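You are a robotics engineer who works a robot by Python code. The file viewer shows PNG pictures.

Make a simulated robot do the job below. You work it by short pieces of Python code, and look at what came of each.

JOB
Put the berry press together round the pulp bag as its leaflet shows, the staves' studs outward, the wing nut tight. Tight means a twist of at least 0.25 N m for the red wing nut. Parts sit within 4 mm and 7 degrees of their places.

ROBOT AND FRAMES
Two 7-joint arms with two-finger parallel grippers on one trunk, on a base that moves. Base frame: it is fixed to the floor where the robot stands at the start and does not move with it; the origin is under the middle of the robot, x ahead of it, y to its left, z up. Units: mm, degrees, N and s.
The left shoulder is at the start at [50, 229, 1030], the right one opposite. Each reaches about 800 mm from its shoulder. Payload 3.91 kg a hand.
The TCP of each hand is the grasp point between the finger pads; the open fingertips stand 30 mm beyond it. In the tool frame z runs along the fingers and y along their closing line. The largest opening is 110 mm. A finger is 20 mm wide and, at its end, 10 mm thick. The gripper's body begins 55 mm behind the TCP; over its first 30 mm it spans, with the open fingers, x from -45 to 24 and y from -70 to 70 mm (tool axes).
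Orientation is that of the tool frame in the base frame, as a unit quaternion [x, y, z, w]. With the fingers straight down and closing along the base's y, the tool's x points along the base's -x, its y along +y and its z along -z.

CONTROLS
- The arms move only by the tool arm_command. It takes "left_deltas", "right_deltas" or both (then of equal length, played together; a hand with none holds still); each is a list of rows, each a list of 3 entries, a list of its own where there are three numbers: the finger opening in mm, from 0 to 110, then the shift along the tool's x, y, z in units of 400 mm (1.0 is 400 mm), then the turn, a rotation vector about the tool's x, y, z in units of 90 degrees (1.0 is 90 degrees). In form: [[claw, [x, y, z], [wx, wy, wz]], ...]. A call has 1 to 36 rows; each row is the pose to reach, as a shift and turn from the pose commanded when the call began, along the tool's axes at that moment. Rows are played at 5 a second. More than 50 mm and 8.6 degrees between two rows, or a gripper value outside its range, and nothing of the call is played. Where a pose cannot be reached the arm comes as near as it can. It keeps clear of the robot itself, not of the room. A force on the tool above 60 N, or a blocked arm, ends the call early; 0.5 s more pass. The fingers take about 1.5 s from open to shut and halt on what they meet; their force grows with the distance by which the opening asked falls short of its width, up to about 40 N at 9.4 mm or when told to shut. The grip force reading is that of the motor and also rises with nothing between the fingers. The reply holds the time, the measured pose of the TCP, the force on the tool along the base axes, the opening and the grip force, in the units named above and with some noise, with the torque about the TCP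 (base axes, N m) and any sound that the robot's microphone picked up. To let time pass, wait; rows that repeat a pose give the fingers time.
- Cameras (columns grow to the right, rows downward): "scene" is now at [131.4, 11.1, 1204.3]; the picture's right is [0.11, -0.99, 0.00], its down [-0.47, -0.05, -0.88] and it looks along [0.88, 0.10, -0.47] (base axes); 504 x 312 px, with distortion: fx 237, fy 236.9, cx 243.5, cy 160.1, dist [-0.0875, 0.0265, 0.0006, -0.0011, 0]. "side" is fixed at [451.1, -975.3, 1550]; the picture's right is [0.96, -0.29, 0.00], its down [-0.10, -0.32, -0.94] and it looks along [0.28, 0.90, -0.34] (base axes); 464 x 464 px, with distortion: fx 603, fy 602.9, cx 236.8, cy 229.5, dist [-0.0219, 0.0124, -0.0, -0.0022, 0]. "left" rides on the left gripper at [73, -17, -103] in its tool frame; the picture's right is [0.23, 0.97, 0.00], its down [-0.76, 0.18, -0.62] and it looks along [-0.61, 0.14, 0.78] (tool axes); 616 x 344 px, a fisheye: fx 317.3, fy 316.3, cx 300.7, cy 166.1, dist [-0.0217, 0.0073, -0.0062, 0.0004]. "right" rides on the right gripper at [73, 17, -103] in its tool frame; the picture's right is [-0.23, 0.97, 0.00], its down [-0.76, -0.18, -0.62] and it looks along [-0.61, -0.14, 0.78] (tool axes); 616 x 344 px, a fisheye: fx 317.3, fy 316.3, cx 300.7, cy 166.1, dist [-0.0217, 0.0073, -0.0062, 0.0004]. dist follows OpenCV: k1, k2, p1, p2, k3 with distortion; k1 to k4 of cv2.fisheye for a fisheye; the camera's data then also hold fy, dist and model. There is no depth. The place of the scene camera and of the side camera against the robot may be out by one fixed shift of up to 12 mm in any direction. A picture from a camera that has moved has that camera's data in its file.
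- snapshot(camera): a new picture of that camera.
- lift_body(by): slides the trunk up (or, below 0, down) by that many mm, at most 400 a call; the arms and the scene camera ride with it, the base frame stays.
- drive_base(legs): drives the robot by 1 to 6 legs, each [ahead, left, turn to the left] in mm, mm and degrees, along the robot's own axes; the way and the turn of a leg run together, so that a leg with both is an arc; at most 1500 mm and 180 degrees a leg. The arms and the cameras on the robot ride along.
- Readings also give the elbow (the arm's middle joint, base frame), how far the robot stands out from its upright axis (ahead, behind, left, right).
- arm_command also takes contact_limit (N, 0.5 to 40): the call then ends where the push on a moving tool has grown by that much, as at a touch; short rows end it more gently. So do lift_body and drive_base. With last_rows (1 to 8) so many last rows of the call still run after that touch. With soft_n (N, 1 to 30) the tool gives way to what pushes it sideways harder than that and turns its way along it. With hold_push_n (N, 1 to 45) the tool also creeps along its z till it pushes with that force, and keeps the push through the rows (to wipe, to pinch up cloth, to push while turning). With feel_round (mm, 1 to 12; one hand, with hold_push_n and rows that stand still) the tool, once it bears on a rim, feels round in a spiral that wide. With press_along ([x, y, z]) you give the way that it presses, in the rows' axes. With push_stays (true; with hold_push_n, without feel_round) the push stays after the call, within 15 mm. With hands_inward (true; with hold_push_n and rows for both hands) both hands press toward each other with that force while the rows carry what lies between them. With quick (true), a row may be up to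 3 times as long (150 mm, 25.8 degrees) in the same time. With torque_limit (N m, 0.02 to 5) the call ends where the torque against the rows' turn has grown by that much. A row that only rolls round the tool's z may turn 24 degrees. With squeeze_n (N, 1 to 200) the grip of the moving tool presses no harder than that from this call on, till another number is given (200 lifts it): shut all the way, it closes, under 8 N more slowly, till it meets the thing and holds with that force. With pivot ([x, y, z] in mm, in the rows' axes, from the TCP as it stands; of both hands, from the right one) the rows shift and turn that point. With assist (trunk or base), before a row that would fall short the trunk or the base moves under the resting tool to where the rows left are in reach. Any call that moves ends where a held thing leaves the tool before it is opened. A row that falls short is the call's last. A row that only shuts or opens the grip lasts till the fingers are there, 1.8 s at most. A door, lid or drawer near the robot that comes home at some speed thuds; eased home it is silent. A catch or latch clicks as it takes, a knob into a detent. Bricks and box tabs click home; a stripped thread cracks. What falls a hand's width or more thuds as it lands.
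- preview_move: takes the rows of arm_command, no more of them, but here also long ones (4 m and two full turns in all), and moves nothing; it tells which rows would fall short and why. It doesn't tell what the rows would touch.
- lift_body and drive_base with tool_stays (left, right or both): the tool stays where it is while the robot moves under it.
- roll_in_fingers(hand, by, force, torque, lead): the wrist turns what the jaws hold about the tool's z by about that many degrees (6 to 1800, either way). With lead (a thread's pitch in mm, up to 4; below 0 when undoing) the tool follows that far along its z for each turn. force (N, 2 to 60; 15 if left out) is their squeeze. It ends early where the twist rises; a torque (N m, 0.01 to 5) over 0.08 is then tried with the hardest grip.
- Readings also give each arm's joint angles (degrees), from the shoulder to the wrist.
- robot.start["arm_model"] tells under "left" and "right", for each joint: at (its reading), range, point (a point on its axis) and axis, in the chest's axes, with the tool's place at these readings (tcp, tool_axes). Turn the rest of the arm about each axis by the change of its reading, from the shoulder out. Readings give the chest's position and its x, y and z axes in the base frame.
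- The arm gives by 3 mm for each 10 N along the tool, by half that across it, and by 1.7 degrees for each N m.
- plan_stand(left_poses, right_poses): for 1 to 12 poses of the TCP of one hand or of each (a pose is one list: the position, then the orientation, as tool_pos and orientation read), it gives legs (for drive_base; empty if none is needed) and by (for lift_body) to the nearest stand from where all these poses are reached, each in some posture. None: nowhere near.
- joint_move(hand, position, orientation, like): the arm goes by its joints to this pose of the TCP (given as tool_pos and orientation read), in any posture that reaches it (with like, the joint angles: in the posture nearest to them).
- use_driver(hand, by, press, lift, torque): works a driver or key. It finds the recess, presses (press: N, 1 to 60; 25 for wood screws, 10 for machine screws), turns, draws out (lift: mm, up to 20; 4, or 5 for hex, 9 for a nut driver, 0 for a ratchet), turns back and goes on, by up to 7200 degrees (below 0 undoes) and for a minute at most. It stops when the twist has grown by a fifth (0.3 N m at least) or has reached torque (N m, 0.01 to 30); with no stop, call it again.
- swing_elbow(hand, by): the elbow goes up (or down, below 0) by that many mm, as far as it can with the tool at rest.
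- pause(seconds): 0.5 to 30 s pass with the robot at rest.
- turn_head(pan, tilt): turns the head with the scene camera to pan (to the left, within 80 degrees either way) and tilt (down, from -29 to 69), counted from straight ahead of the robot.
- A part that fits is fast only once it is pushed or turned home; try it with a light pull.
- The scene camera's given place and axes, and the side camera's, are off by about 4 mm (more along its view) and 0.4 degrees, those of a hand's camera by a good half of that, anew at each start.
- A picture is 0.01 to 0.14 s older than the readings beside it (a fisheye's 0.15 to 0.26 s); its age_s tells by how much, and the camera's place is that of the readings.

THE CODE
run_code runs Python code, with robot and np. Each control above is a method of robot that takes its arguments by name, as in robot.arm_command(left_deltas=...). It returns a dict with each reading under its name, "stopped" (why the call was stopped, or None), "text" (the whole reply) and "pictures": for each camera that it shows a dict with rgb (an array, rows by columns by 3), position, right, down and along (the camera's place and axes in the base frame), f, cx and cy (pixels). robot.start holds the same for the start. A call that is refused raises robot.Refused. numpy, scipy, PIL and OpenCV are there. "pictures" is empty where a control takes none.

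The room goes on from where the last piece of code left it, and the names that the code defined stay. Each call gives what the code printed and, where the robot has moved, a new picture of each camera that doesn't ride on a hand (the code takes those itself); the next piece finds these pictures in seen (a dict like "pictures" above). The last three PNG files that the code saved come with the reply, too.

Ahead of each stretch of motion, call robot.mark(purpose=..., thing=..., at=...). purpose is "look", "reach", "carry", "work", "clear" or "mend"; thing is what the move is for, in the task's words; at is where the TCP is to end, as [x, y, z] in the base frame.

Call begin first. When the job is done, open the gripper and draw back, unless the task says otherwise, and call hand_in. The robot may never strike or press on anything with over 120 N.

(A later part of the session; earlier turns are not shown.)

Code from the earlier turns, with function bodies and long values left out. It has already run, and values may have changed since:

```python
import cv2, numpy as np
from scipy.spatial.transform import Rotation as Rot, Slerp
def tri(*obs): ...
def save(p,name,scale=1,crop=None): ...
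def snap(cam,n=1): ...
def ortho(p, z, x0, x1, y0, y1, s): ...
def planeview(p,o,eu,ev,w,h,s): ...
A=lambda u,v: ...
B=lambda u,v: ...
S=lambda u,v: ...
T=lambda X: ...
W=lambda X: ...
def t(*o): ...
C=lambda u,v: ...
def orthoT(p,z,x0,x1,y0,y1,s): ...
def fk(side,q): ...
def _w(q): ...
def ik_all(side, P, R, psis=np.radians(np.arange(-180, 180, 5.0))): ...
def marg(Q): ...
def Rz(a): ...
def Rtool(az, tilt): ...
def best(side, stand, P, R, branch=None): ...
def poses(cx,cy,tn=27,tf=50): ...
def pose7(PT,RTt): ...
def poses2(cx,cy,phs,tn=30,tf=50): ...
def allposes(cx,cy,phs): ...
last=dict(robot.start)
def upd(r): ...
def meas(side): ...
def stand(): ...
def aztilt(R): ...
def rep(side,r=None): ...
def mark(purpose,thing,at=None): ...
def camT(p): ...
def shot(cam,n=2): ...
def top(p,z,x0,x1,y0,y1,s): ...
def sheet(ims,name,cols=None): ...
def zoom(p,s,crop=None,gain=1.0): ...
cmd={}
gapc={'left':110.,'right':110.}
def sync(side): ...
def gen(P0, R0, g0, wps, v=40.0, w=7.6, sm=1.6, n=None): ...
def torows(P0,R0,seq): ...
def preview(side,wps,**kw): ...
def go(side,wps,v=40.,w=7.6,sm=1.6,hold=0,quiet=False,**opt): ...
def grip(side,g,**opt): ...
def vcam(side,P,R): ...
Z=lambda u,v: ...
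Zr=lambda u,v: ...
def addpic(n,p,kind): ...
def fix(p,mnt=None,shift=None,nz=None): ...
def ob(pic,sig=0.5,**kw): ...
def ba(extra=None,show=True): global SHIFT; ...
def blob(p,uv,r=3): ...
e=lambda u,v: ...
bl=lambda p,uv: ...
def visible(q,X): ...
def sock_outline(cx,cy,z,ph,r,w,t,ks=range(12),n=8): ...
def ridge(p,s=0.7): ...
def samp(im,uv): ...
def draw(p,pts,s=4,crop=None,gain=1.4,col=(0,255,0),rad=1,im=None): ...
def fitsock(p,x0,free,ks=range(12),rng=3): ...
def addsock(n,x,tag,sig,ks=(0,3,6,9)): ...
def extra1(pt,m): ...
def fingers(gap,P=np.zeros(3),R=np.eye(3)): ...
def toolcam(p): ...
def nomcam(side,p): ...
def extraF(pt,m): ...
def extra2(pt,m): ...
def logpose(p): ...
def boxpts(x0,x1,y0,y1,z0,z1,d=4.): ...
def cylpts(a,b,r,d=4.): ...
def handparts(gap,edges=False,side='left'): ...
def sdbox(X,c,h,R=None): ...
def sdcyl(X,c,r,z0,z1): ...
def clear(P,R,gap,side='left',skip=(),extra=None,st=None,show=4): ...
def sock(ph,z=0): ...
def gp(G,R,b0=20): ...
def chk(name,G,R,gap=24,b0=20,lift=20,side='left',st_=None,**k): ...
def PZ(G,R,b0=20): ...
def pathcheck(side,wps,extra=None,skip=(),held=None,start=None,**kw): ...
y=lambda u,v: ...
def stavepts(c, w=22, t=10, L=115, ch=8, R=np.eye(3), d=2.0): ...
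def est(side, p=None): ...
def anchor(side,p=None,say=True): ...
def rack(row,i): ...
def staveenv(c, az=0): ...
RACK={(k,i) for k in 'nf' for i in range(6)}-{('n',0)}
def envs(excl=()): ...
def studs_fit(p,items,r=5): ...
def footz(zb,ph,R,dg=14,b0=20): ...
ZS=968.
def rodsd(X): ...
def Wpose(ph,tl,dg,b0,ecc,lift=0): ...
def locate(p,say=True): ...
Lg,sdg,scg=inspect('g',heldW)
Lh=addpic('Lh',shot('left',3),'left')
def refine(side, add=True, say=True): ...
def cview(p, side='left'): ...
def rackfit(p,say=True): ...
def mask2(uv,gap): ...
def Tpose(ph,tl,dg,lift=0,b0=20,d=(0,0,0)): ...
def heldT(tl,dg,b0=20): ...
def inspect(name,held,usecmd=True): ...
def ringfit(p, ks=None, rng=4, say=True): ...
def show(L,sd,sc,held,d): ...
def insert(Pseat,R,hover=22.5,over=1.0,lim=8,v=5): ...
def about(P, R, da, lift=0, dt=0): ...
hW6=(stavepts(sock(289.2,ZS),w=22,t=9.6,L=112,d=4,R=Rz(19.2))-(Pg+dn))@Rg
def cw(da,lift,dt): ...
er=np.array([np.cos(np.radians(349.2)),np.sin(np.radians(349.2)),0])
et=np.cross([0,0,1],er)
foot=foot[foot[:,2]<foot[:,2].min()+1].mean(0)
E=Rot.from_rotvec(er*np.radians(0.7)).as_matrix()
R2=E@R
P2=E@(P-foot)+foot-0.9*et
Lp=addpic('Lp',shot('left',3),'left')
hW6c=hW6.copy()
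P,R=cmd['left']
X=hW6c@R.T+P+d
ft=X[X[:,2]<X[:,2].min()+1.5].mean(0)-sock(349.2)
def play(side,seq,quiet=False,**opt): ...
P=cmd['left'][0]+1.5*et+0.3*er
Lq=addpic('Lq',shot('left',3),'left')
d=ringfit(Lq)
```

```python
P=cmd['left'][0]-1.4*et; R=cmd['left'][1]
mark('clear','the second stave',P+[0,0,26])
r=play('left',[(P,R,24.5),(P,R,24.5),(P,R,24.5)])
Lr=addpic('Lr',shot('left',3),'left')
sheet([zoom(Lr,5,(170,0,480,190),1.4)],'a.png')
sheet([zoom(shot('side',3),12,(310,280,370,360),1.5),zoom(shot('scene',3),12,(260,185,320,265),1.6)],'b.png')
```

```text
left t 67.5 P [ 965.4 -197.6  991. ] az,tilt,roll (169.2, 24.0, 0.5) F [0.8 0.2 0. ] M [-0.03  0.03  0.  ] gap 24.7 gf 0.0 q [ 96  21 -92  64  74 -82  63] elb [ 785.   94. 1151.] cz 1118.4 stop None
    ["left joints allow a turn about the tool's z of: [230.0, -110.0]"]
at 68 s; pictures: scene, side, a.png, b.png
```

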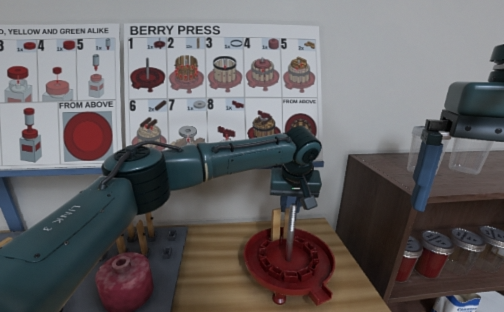

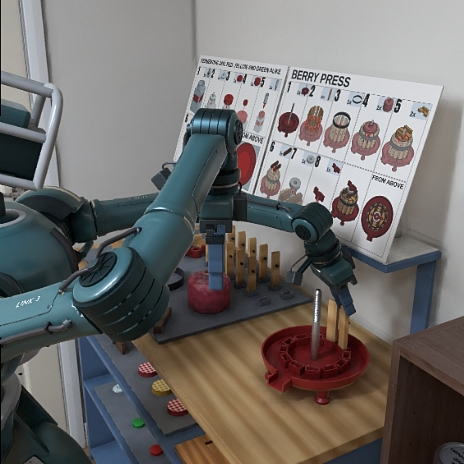

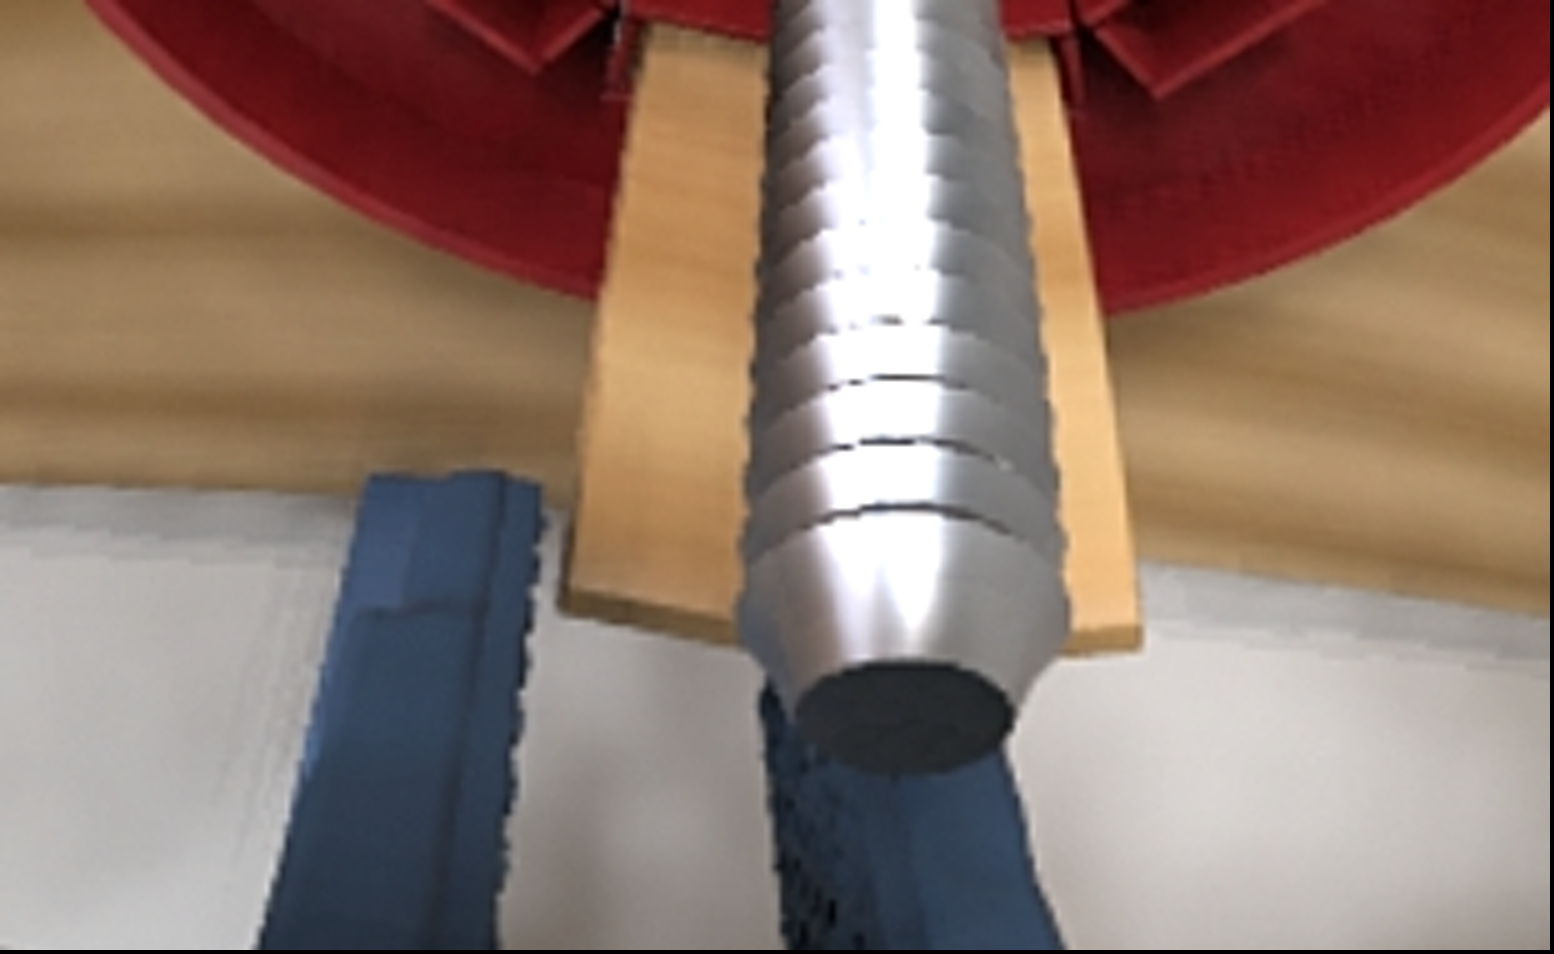

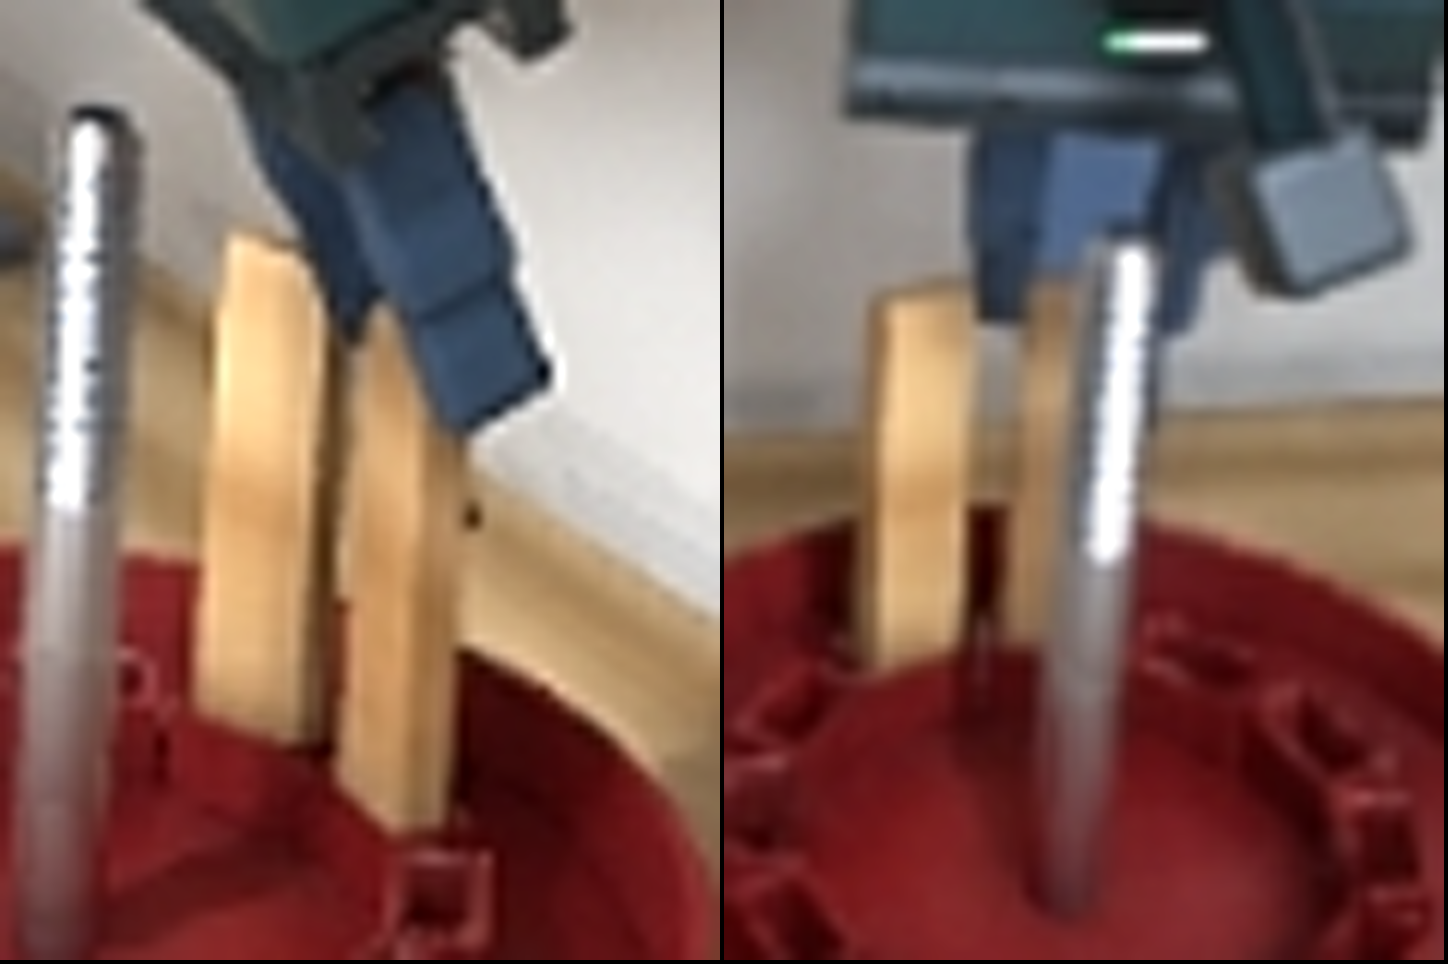

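```python
RING={19,349}
ROFF=np.array([1.0,0.3,0.5])
def toRack(row,i,tl,dg):
    R=Rtool(180,tl); G=rack(row,i)+ROFF-[0,0,dg]
    return G,R,[(gp(G,R,20+62),R,27),(gp(G,R,20+16),R,24,25),(gp(G,R),R,22,10)]
def grasp(row,i,tl,dg,name):
    r=grip('left',0,quiet=True); L=addpic(name,shot('left',3),'left'); d=rackfit(L); RACK.discard((row,i))
    P,R=cmd['left']; h=(stavepts(rack(row,i)+d-[0,0,0.8],w=22,t=9.6,L=112,d=4)-P)@R; print('   gap',last['left_finger_gap'],'F',T(last['left_force']).round(1),'in-hand off',((h.mean(0)-heldT(tl,dg).mean(0))@R.T).round(1))
    h[:,1]-=h[:,1].mean(); return L,h,d
P,R=cmd['left']
G,RN,w2=toRack('n',1,25,13)
Rr=R@Rot.from_euler('y',4,degrees=True).as_matrix(); print(aztilt(Rr))
wp=[(P+[0,0,14],R,None,8),(P+[-6,2,28],Rtool(169.2,29),None,9),([935,-110,1022],Rtool(175,29),27),([925,60,1015],Rtool(180,25),27)]+w2
pathcheck('left',wp,extra=envs()); preview('left',wp)
```

```text
(169.2, 20.0, 0.7)
19 rows; clear [(-0.4, ('fing', 's19'), 0), (0.4, ('fing', 's349'), 0), (5.7, ('fing', 'n1'), 18), (9.0, ('box', 'shelf'), 1), (15.2, ('box', 'leaflet'), 2)] marg 31 41
19 rows: every row is in reach
at 68 s; pictures: scene, side
```

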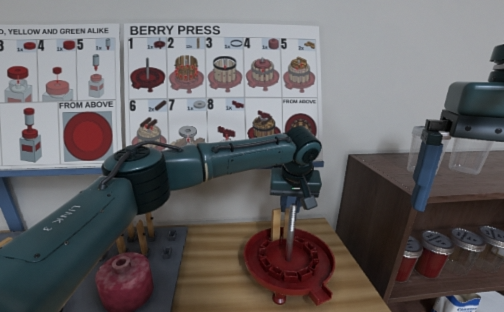

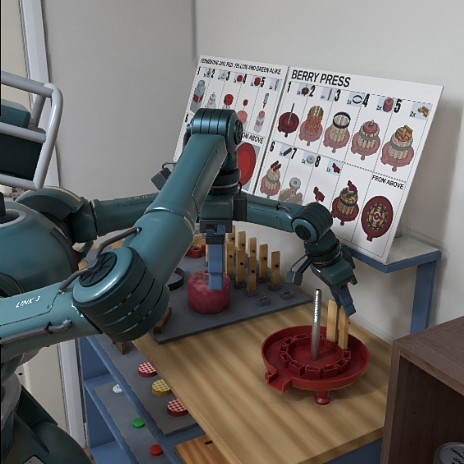

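```python
mark('reach','the third stave',gp(G,RN))
r=go('left',wp,hold=1); refine('left')
Ls,h,d=grasp('n',1,25,13,'Ls')
def liftout():
    P,R=cmd['left']; return [(P+[0,0,15],R,None,12),(P+[0,0,23],R,None,6)]
def footpose(h,Rin,ph,R,lift=0):
    # TCP for which the held stave's foot is lift above the floor of socket ph
    X=h@R.T; f=X[X[:,2]<X[:,2].min()+1.2].mean(0); return sock(ph,856+lift)-f
R139=Rtool(49.2,25); Ph=footpose(h,RN,139.2,R139,26)
wp=liftout()+[(gp([955,140,968],RN),RN,None,30),(gp([915,50,995],Rtool(160,25)),Rtool(160,25),None),(gp([865,-60,1000],Rtool(105,25)),Rtool(105,25),None),(Ph+[-3,12,8],Rtool(60,25),None),(Ph,R139,None,10)]
pathcheck('left',wp,extra=envs(),held=h,w=8.2)
test=wp+[(*Tpose(139.2,25,13),None),(*Tpose(139.2,-33,13),None),(*Tpose(139.2,-33,13,28),None),(*Tpose(109,-33,13,30),None),(*Tpose(79,-33,13,30),None),(*Tpose(49.2,-33,13,26),None),(*Tpose(49.2,-33,13,0),None)]
preview('left',test)
for tl in (-28,-33,-38): print(tl,clear(*Tpose(49.2,tl,13,26),9,extra=envs()),clear(*Tpose(49.2,tl,13,0),24,extra=envs()),best('left',stand(),*Tpose(49.2,tl,13,0),branch=-1)[1].round(),best('left',stand(),*Tpose(139.2,tl,13,0),branch=-1)[1].round())
```

```text
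left t 71.9 P [982.2 192.5 942.8] az,tilt,roll (179.9, 24.9, -0.0) F [-1.1  0.2 -0.3] M [ 0.    0.   -0.02] gap 21.8 gf 0.1 q [ 93  83 -94 101  71 -73  51] elb [ 682.  403. 1121.] cz 1118.5 stop None
    ["left joints allow a turn about the tool's z of: [220.0, -120.0]"]
    err [ 3.2  0.2 -1.3] [-0.01  0.12 -0.08] rows 20
   refine [ 0.7  0.  -0.2] [-0.02  0.01 -0.07] resid [ 1.8  0.5 -0.6]
   rack offset [0.6 0.3 0.1] {'f4': 0.4, 'n3': 0.6, 'f3': 0.4, 'n2': 0.3, 'n5': 0.2, 'f5': 0.5, 'n4': 0.2, 'n1': 1.0}
   gap 9.0 F [-0.2 -0.1  0.3] in-hand off [-1.1 -0.  -0.9]
23 rows; clear [(2.0, ('held', 'dish'), 22), (4.6, ('held', 'table'), 0), (13.9, ('box', 'shelf'), 2), (23.1, ('box', 'leaflet'), 2), (24.9, ('flange', 'shelf'), 2)] marg 29 37
46 rows: every row is in reach
-28 [(11.3, 'fing', 's19'), (17.4, 'cam', 'leaflet'), (19.4, 'body', 'shelf'), (25.6, 'body', 'leaflet')] [(8.3, 'fing', 's19'), (9.5, 'cam', 'leaflet'), (10.1, 'cam', 'shelf'), (19.1, 'body', 'rod')] [ 106.   41. -110.   89.   85.  -59. -139.] [ 114.   12. -122.   79.  100.  -91.  -43.]
-33 [(12.1, 'fing', 's19'), (25.2, 'body', 'shelf'), (26.4, 'cam', 'leaflet'), (32.4, 'body', 'leaflet')] [(8.0, 'fing', 's19'), (18.5, 'cam', 'leaflet'), (18.9, 'cam', 'shelf'), (22.1, 'body', 'rod')] [ 102.   44. -104.   94.   75.  -58. -135.] [ 112.   10. -122.   78.   97.  -94.  -41.]
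-38 [(12.9, 'fing', 's19'), (30.9, 'body', 'shelf'), (35.1, 'cam', 'leaflet'), (36.0, 'fing', 's349')] [(7.8, 'fing', 's19'), (26.1, 'body', 'rod'), (27.5, 'cam', 'leaflet'), (27.8, 'cam', 'shelf')] [ 101.   46. -105.   98.   68.  -55. -130.] [ 113.    6. -126.   77.   97.  -95.  -40.]
at 73 s; pictures: scene, side
```

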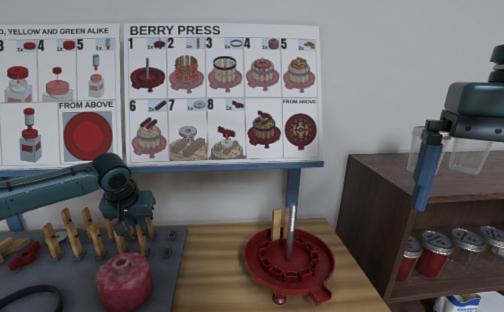

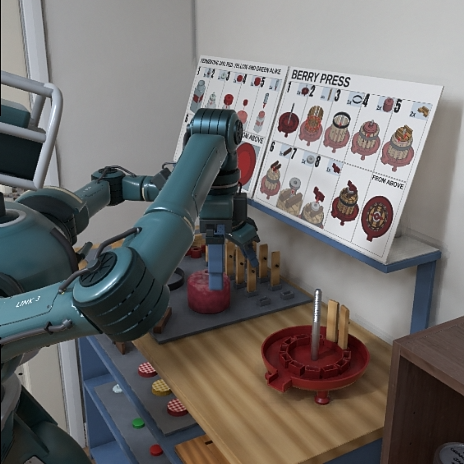

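```python
mark('carry','the third stave',footpose(h,RN,139.2,R139,0))
r=go('left',wp,w=8.2,hold=1); refine('left')
def hover(name,h,ph):
    L=addpic('L'+name,shot('left',3),'left'); d=ringfit(L)
    show(L,addpic('sd'+name,shot('side',4),'side'),addpic('sc'+name,shot('scene',4),'scene'),h,d)
    P,R=cmd['left']; X=h@R.T+P+d; ft=X[X[:,2]<X[:,2].min()+1.5].mean(0)-sock(ph); a=np.radians(ph)
    print('   foot radial %.1f tang %.1f z %.1f'%(ft@[np.cos(a),np.sin(a),0],ft@[-np.sin(a),np.cos(a),0],ft[2])); return L,d
Lt,d=hover('t',h,139.2)
```

```text
left t 77.5 P [ 865.9 -140.1 1000.7] az,tilt,roll (49.0, 25.0, -0.1) F [ 1.6 -0.8  0.3] M [-0.    0.03  0.  ] gap 9.0 gf 40.1 q [ 92  38 -84  77 112 -86 -62] elb [ 790.  188. 1132.] cz 1121.6 stop None
    ["left joints allow a turn about the tool's z of: [110.0, -260.0]"]
    err [ 0.6 -0.9  0.6] [ 0.02  0.06 -0.2 ] rows 24
   refine [-0.  -0.1  0.1] [ 0.    0.01 -0.02] resid [-0.2 -0.6  0.8]
   ringfit true-cmd [ 0.6 -0.3  0.2] score 0.087 n 297 reading-cmd [-0.2 -0.6  0.8]
   foot radial -0.7 tang -0.1 z 882.3
at 78 s; pictures: scene, side, a.png
```

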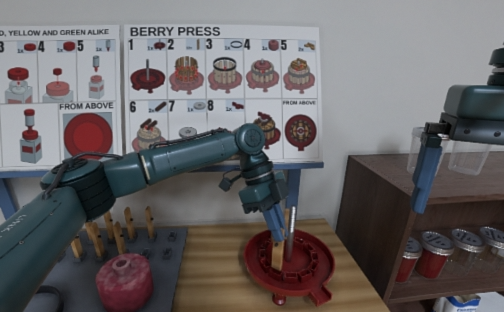

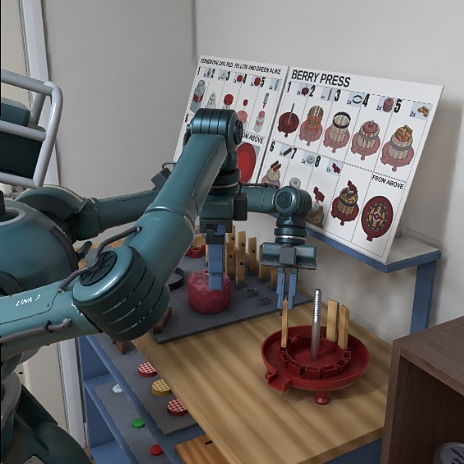

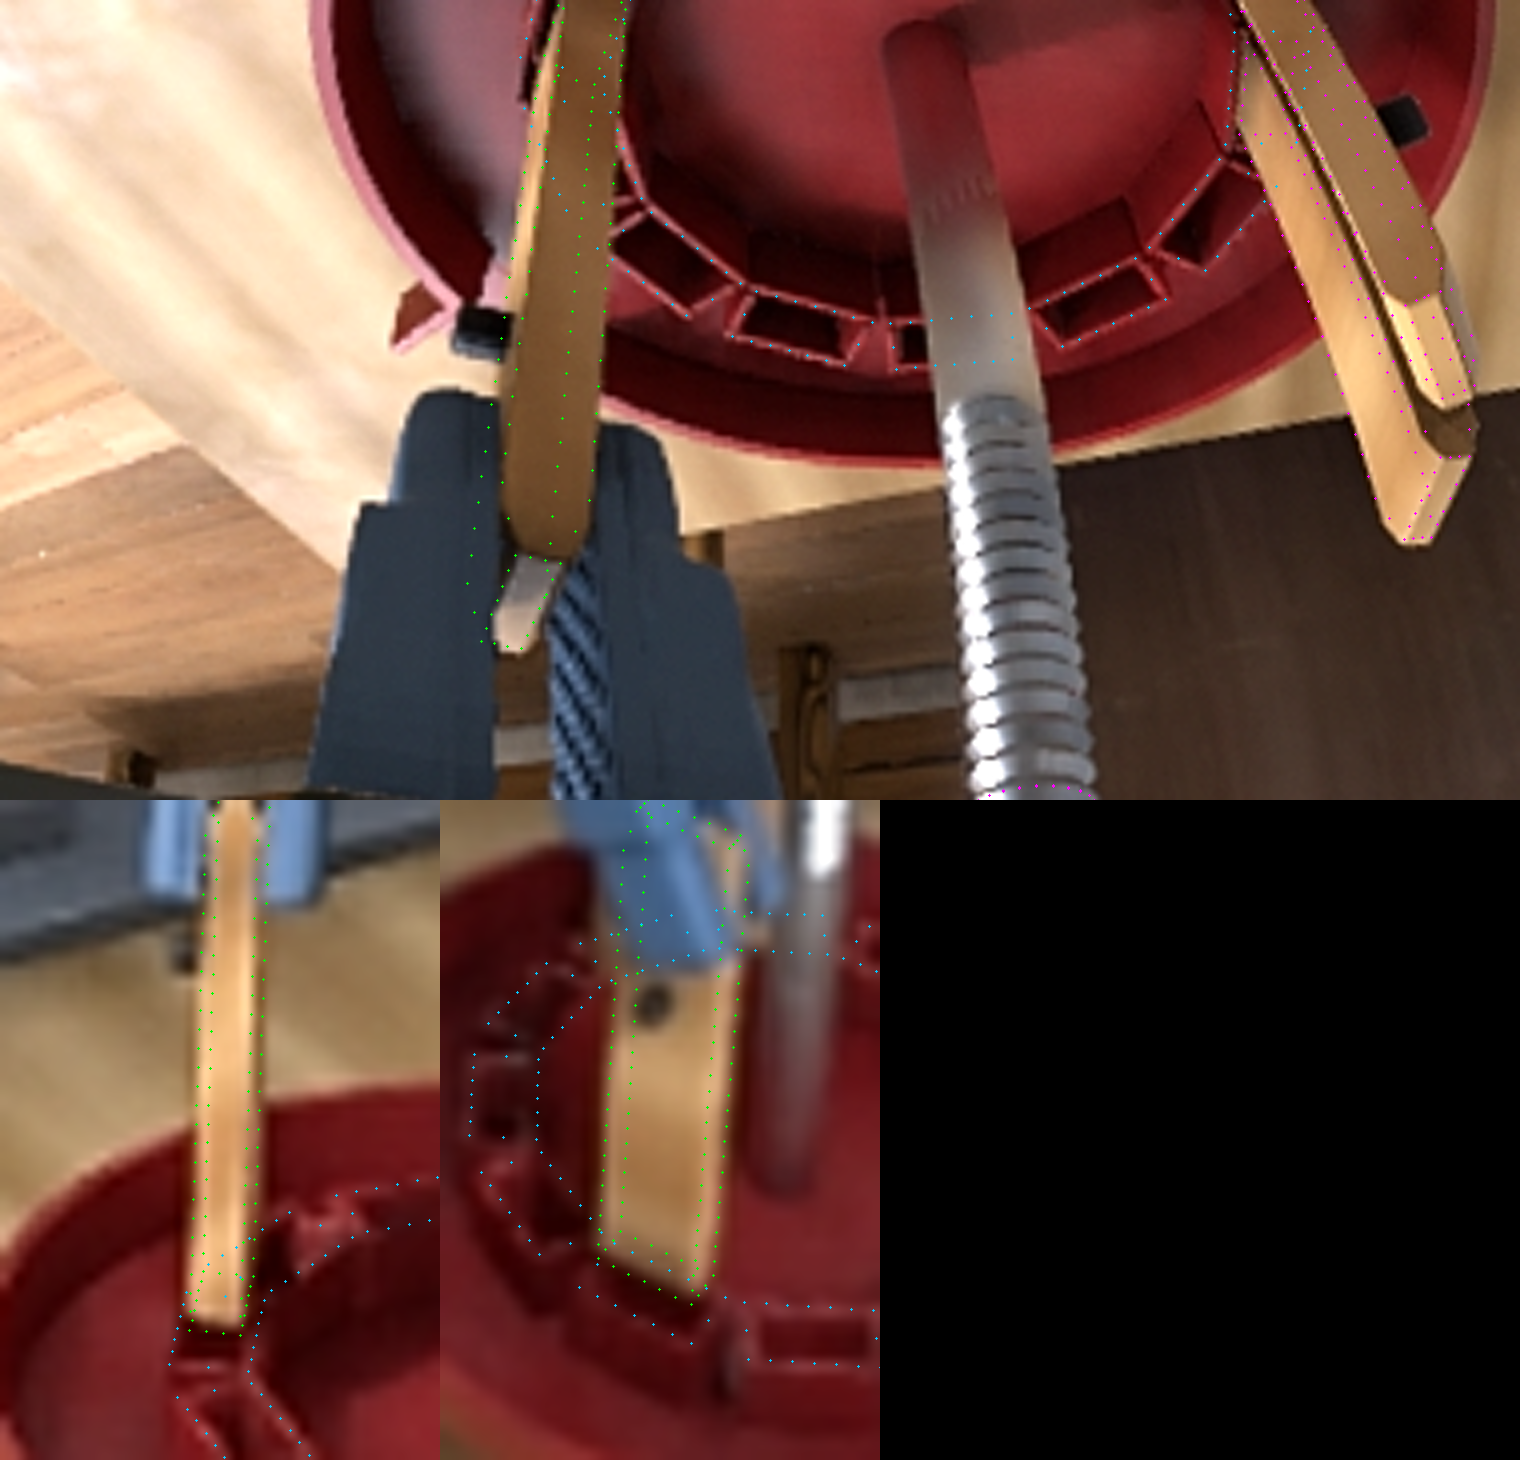

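```python
def seat(h,ph,R,d,over=0.5):
    r=insert(footpose(h,None,ph,R,0)-d,R,over=over); return r
r=seat(h,139.2,R139,d)
assert not r['stopped'] or meas('left')[0][2]<footpose(h,None,139.2,R139,3)[2]
dF=d.copy()
Pm,Rm=Tpose(139.2,-34,13,0,d=-dF)
mark('reach','the third stave, leaning the other way',Pm)
r=grip('left',22,quiet=True)
wp=[(*Tpose(139.2,t,13,1,d=-dF),22) for t in (12,-3,-18)]+[(Pm,Rm,22)]
pathcheck('left',wp,extra=envs(),w=8.2)
r=go('left',wp,w=8.2,sm=1.2)
r=grip('left',0)
Lu=addpic('Lu',shot('left',3),'left'); du=ringfit(Lu)
def heldAt(ph,d):
    P,R=cmd['left']; h=(stavepts(sock(ph,ZS),w=22,t=9.6,L=112,d=4,R=Rz(ph+90))-(P+d))@R; print('   in-hand y',h[:,1].mean().round(1)); h[:,1]-=h[:,1].mean(); return h
hB=heldAt(139.2,du)
show(Lu,addpic('sdu',shot('side',4),'side'),addpic('scu',shot('scene',4),'scene'),hB,du); save(Lu,'b.png',2)
```

```text
left t 79.2 P [ 864.4 -139.4  973.2] az,tilt,roll (49.1, 25.0, -0.1) F [-0.8 -0.7 -0.6] M [-0.05  0.04  0.01] gap 9.0 gf 39.6 q [ 89  39 -84  78 111 -83 -62] elb [ 791.  194. 1119.] cz 1121.6 stop None
9 rows; clear [(14.3, ('body', 'rod'), 3), (30.7, ('fing', 'rod'), 0), (46.4, ('box', 'rod'), 1), (47.6, ('wrist', 'leaflet'), 0), (49.7, ('body', 'shelf'), 0)] marg 20 20
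left t 82.1 P [ 852.9 -152.3  972.2] az,tilt,roll (49.3, 34.1, 0.1) F [-0.6 -0.1  0.2] M [ 0.01 -0.    0.01] gap 21.9 gf 0.0 q [ 105   13 -111   78   86 -103  -40] elb [ 764.   61. 1191.] cz 1119.1 stop None
    ["left joints allow a turn about the tool's z of: [130.0, -210.0]"]
    err [0.4 0.7 0.8] [ 0.03 -0.1   0.14] rows 9
left t 82.8 P [ 852.9 -152.3  972.2] az,tilt,roll (49.3, 34.1, 0.1) F [ 0.3  0.5 -0.4] M [ 0.01  0.02 -0.02] gap 8.8 gf 39.9 q [ 105   13 -110   78   86 -103  -41] elb [ 764.   61. 1191.] cz 1119.1 stop None
    ["left joints allow a turn about the tool's z of: [130.0, -210.0]"]
   ringfit true-cmd [ 0.  -1.   0.7] score 0.049 n 517 reading-cmd [1.  0.  1.4]
   in-hand y 0.0
at 83 s; pictures: scene, side, a.png, b.png
```

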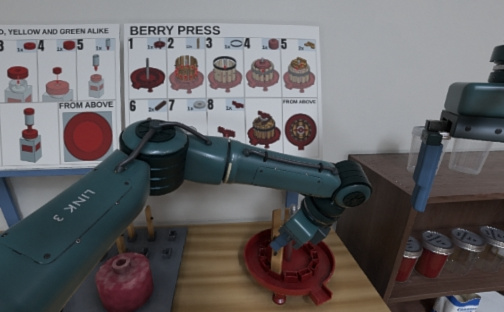

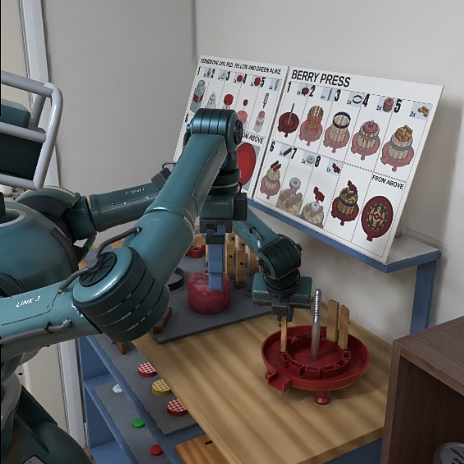

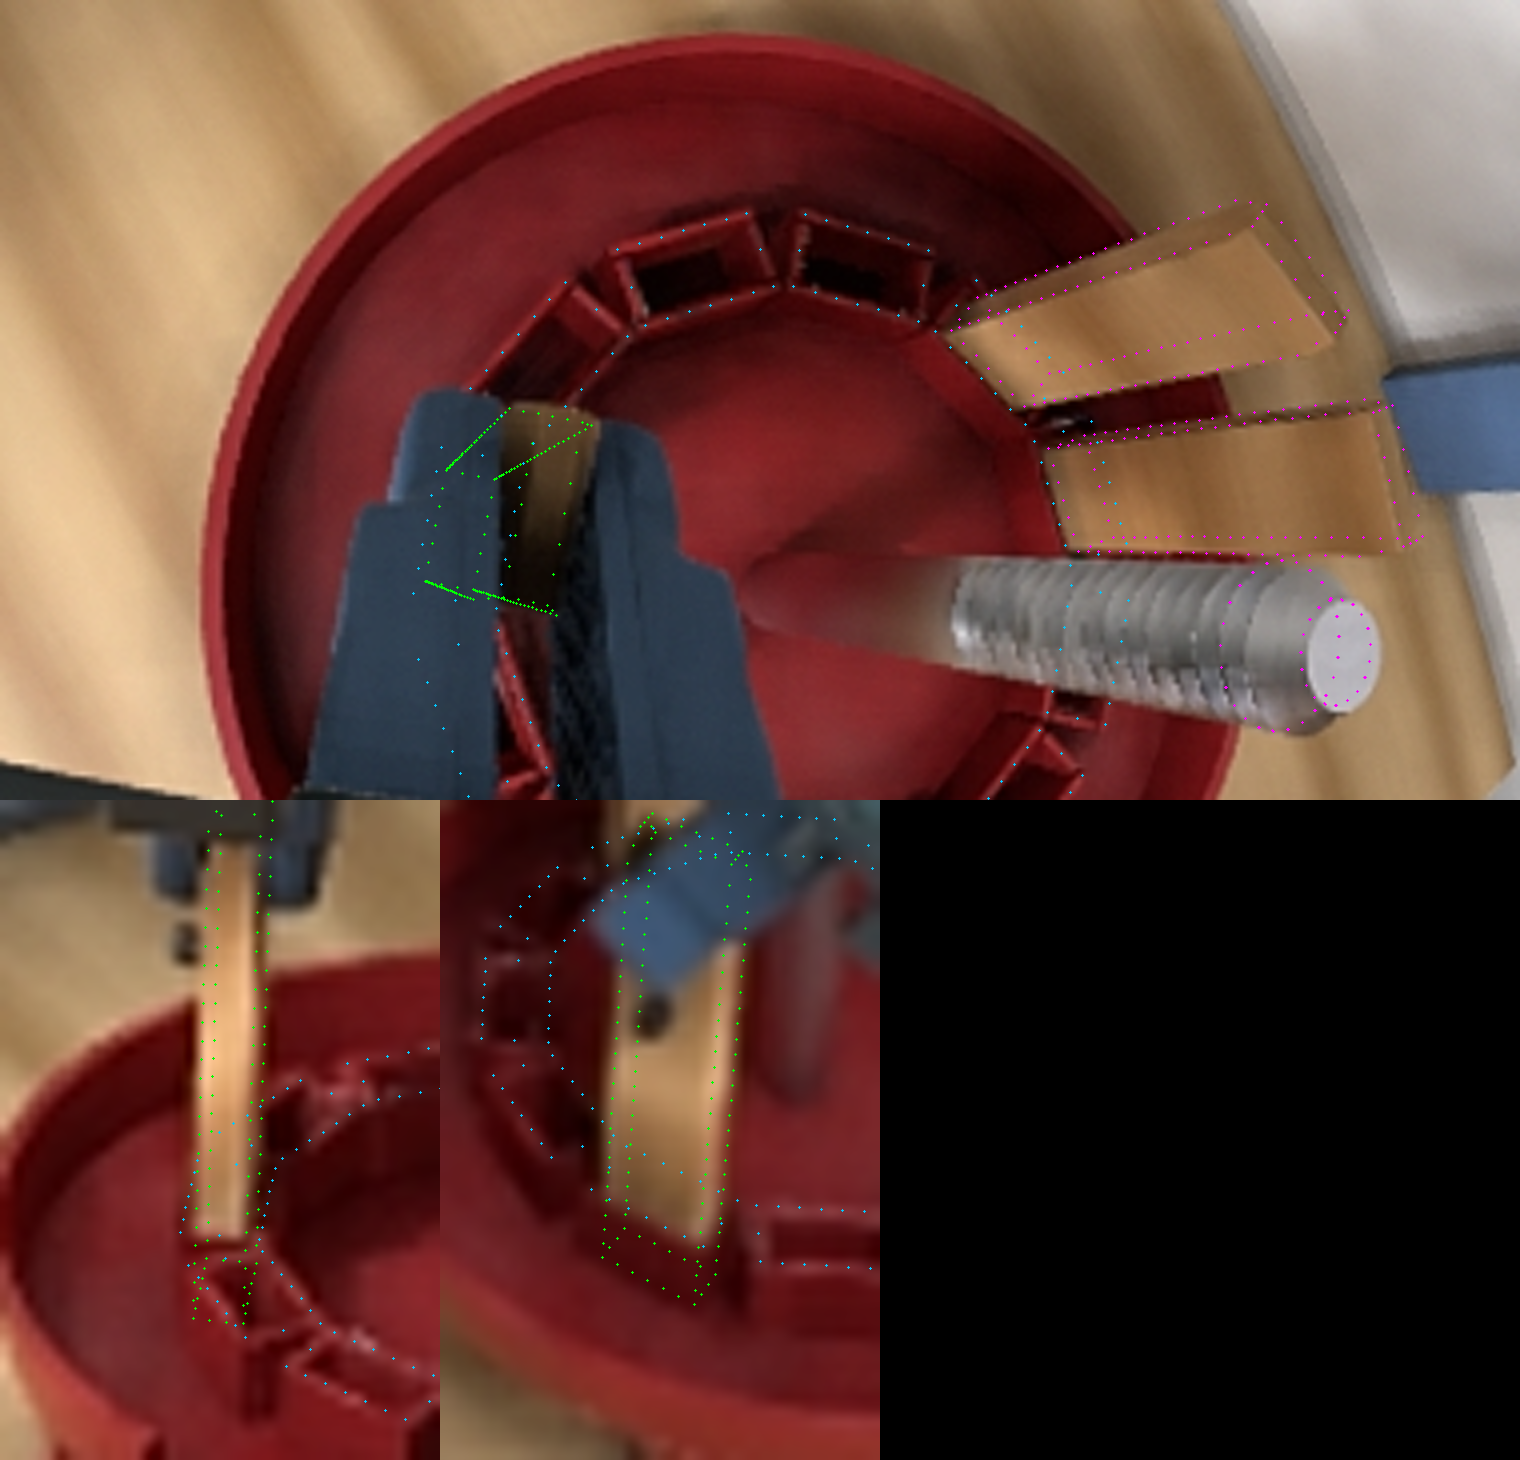

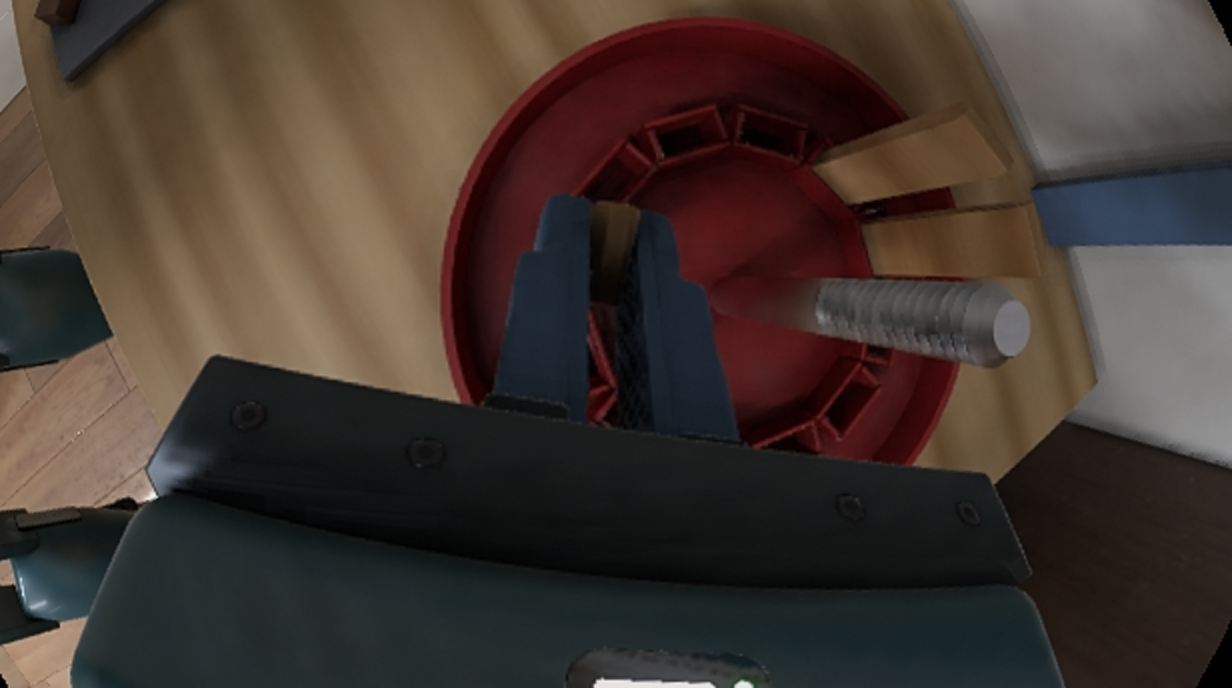

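```python
def arcto(h,ph0,ph1,tl,d0,lift=30,hov=26):
    P,R=cmd['left']; wp=[(P+[0,0,18],R,None,12),(P+[0,0,lift-2],R,None,6)]
    n=max(1,int(round(abs(ph1-ph0)/20)))
    for a in np.linspace(ph0,ph1,n+1)[1:-1]:
        R=Rtool(a-90,tl); wp.append((footpose(h,None,a,R,lift)-d0,R,None))
    R=Rtool(ph1-90,tl); wp.append((footpose(h,None,ph1,R,hov)-d0,R,None)); return wp,R
wp,R49=arcto(hB,139.2,49.2,-34,du*0.5)
pathcheck('left',wp,extra=envs(),held=hB,w=8.2,skip=(('dish','held'),)); preview('left',wp)
mark('carry','the third stave',footpose(hB,None,49.2,R49,0))
r=go('left',wp,w=8.2,sm=1.3,hold=1); refine('left')
Lv,d=hover('v',hB,49.2)
```

```text
16 rows; clear [(10.3, ('held', 's19'), 15), (13.1, ('fing', 's19'), 15), (25.4, ('body', 'rod'), 0), (26.9, ('body', 'shelf'), 15), (28.8, ('cam', 'leaflet'), 15)] marg 20 36
17 rows: every row is in reach
left t 86.6 P [ 944.  -130.2  999. ] az,tilt,roll (319.5, 33.9, -0.0) F [ 0.1  0.3 -0.1] M [-0.02  0.01  0.01] gap 8.8 gf 40.2 q [ 110   44 -111   94   80  -56 -135] elb [ 782.  225. 1190.] cz 1117.8 stop None
    ["left joints allow a turn about the tool's z of: [30.0, -310.0]"]
    err [ 1.  -0.5  1.3] [0.12 0.07 0.34] rows 17
   refine [ 0.1 -0.   0.1] [0.01 0.01 0.03] resid [ 1.1 -0.1  1.1]
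   ringfit true-cmd [ 0.6 -0.5  0.7] score 0.052 n 490 reading-cmd [ 1.1 -0.1  1.1]
   foot radial 0.4 tang -0.5 z 882.4
at 87 s; pictures: scene, side, a.png
```

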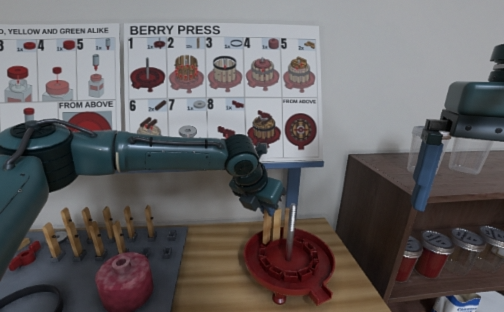

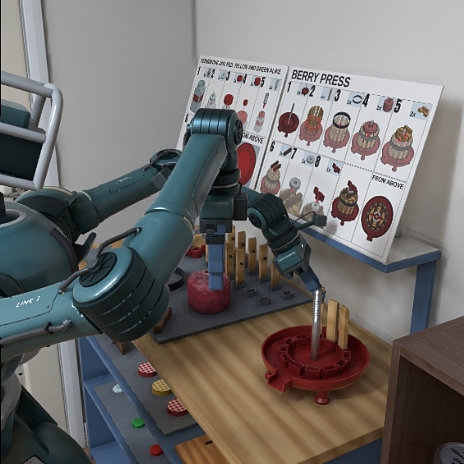

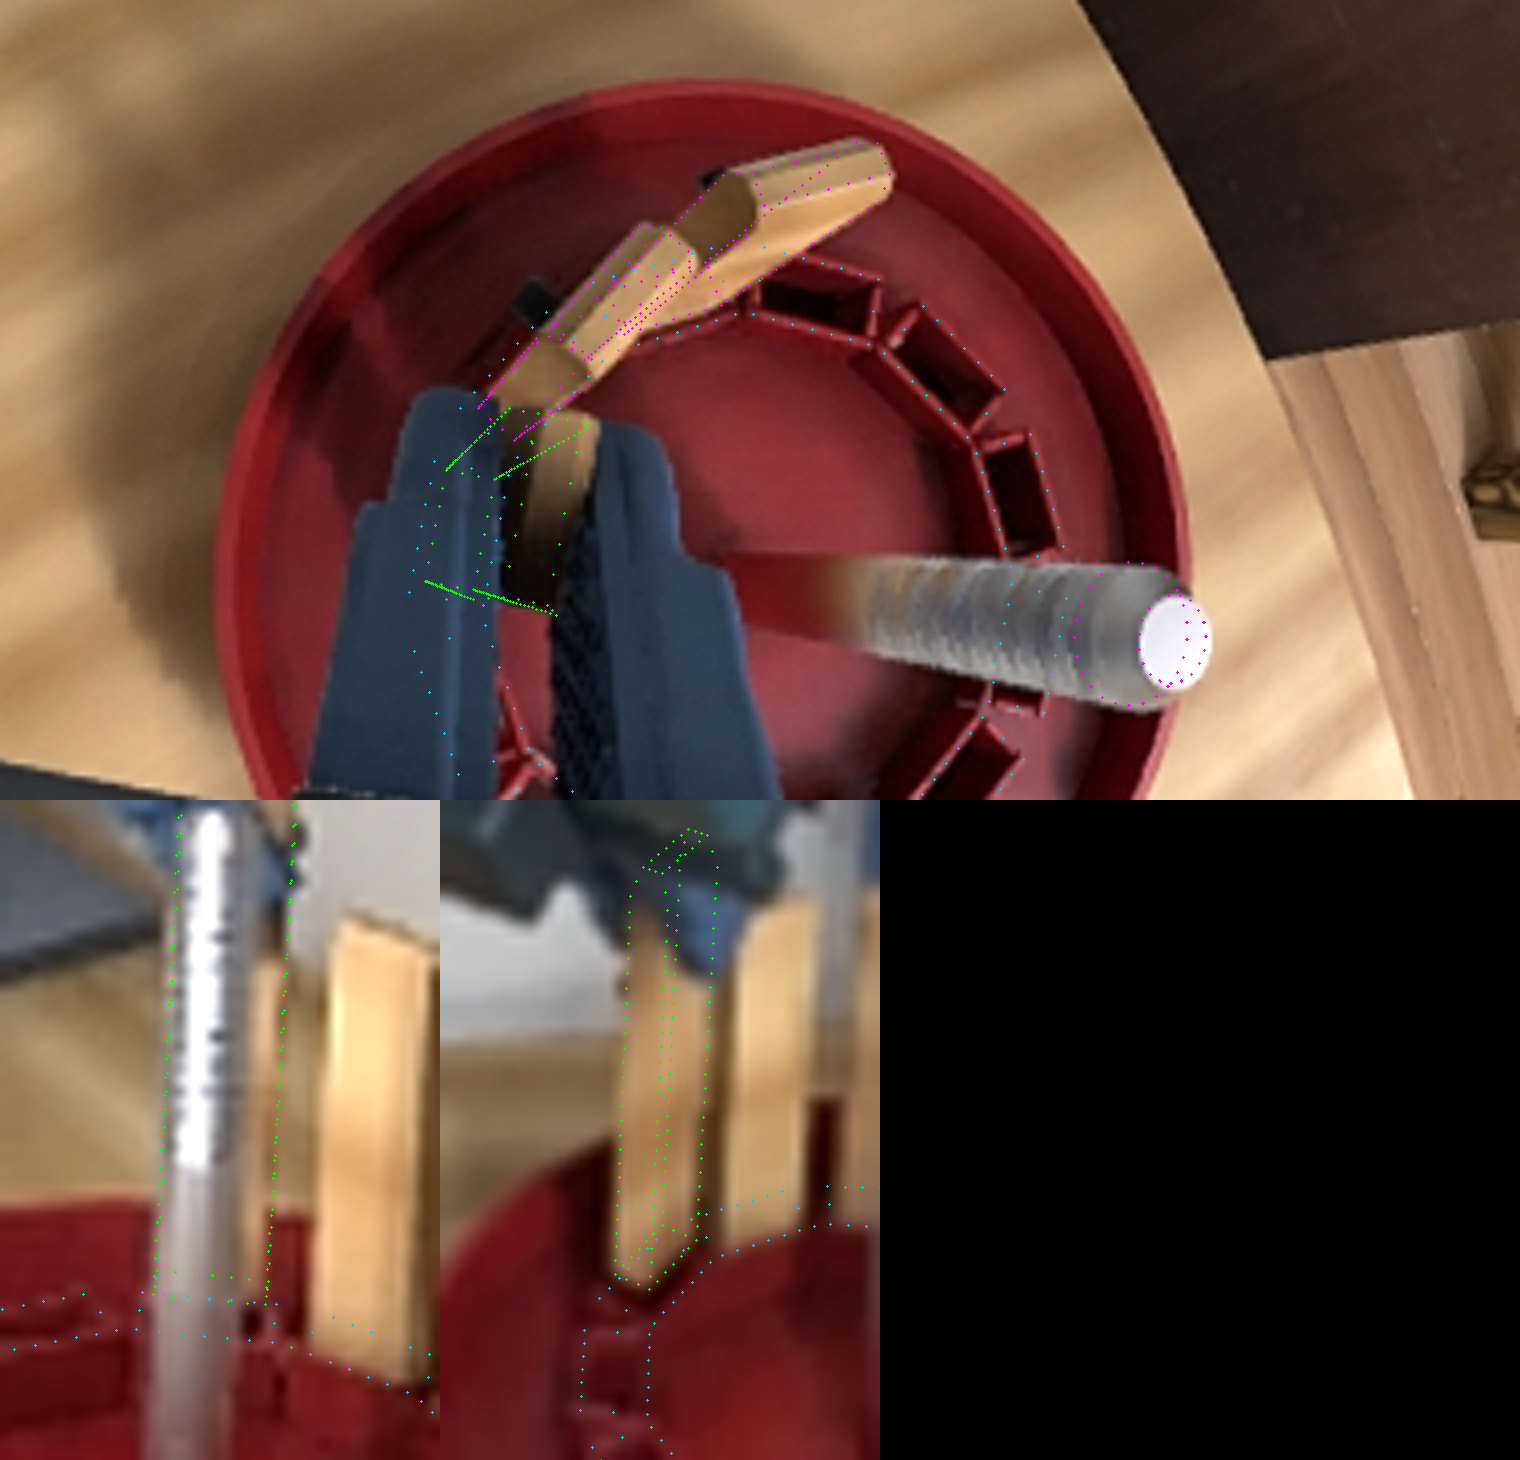

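```python
r=seat(hB,49.2,R49,d)
assert not r['stopped'] or meas('left')[0][2]<footpose(hB,None,49.2,R49,3)[2]
RING.add(49)
P,R=cmd['left']
G,RN,w2=toRack('n',2,25,13)
wp=[(P-38*R[:,2],R,22,18),([885,-85,1025],Rtool(-20,-22),26),([850,-10,1040],Rtool(40,0),27),([860,130,1040],Rtool(115,16),27)]+w2
pathcheck('left',wp,extra=envs(),w=8.3,start=(P,R,20)); preview('left',wp,w=8.3)
```

```text
left t 88.3 P [ 942.3 -129.8  972.9] az,tilt,roll (319.0, 34.1, -0.1) F [ 0.8 -0.1  1.8] M [ 0.   -0.12  0.05] gap 8.8 gf 39.5 q [ 107   44 -111   95   77  -54 -133] elb [ 779.  223. 1180.] cz 1117.8 stop None
35 rows; clear [(5.1, ('fing', 's49'), 0), (5.7, ('fing', 'n2'), 34), (11.8, ('fing', 's19'), 0), (22.4, ('box', 'shelf'), 31), (25.0, ('cam', 'leaflet'), 0)] marg 25 44
35 rows: every row is in reach
at 88 s; pictures: scene, side
```

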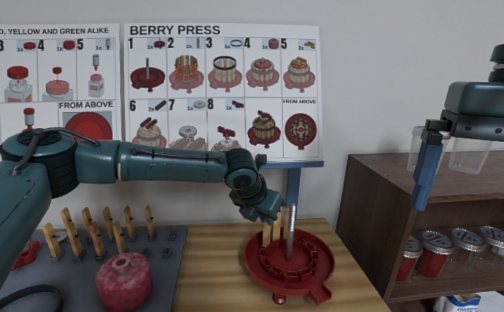

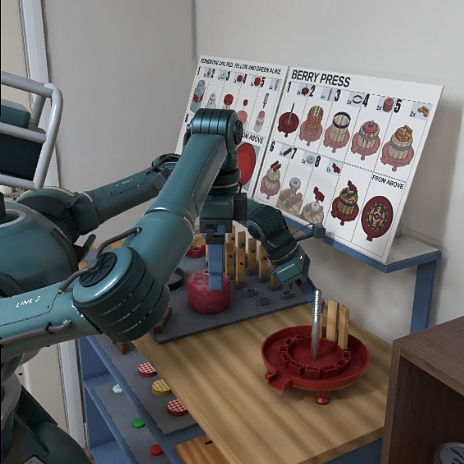

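```python
mark('clear','the third stave',wp[0][0]); r=grip('left',20,quiet=True)
mark('reach','the fourth stave',gp(G,RN))
r=go('left',wp,w=8.3,hold=1); refine('left')
Ls,h,d=grasp('n',2,25,13,'Ls2')
def toF139(h):
    Ph=footpose(h,RN,139.2,R139,26)-dF*0.7; P,R=cmd['left']; g=P+20*R[:,2]
    return liftout()+[(gp([960,g[1]-35,960],RN),RN,None,30),(gp([950,120,975],Rtool(172,25)),Rtool(172,25),None),(gp([910,40,997],Rtool(145,25)),Rtool(145,25),None),(gp([862,-60,1000],Rtool(100,25)),Rtool(100,25),None),(Ph+[-3,12,8],Rtool(60,25),None),(Ph,R139,None,10)]
wp=toF139(h); seq=pathcheck('left',wp,extra=envs(),held=h,w=8.3,skip=(('dish','held'),('table','held')))
```

```text
left t 96.2 P [980.4 253.3 944.6] az,tilt,roll (179.9, 25.1, -0.0) F [-0.2  0.4  0.1] M [0.   0.01 0.01] gap 22.3 gf 0.1 q [ 114   90 -114   99   74  -70   42] elb [ 652.  425. 1120.] cz 1118.3 stop None
    ["left joints allow a turn about the tool's z of: [210.0, -130.0]"]
    err [1.5 0.9 0.5] [-0.03 -0.1  -0.08] rows 36
   refine [0.3 0.  0.1] [ 0.01 -0.01 -0.03] resid [1.1 0.2 0.5]
   rack offset [ 0.8  0.1 -0.3] {'f1': 2.5, 'f4': 0.6, 'n3': 0.1, 'n2': 1.1, 'n5': 0.3, 'f5': 0.3, 'n4': 1.0}
   gap 8.6 F [ 0.1 -0.3  0.6] in-hand off [-0.6 -0.2 -1.7]
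24 rows; clear [(14.3, ('box', 'shelf'), 2), (23.3, ('box', 'leaflet'), 2), (25.3, ('flange', 'shelf'), 2), (31.2, ('flange', 'leaflet'), 2), (31.2, ('held', 'bag'), 5)] marg 30 37
at 97 s; pictures: scene, side
```

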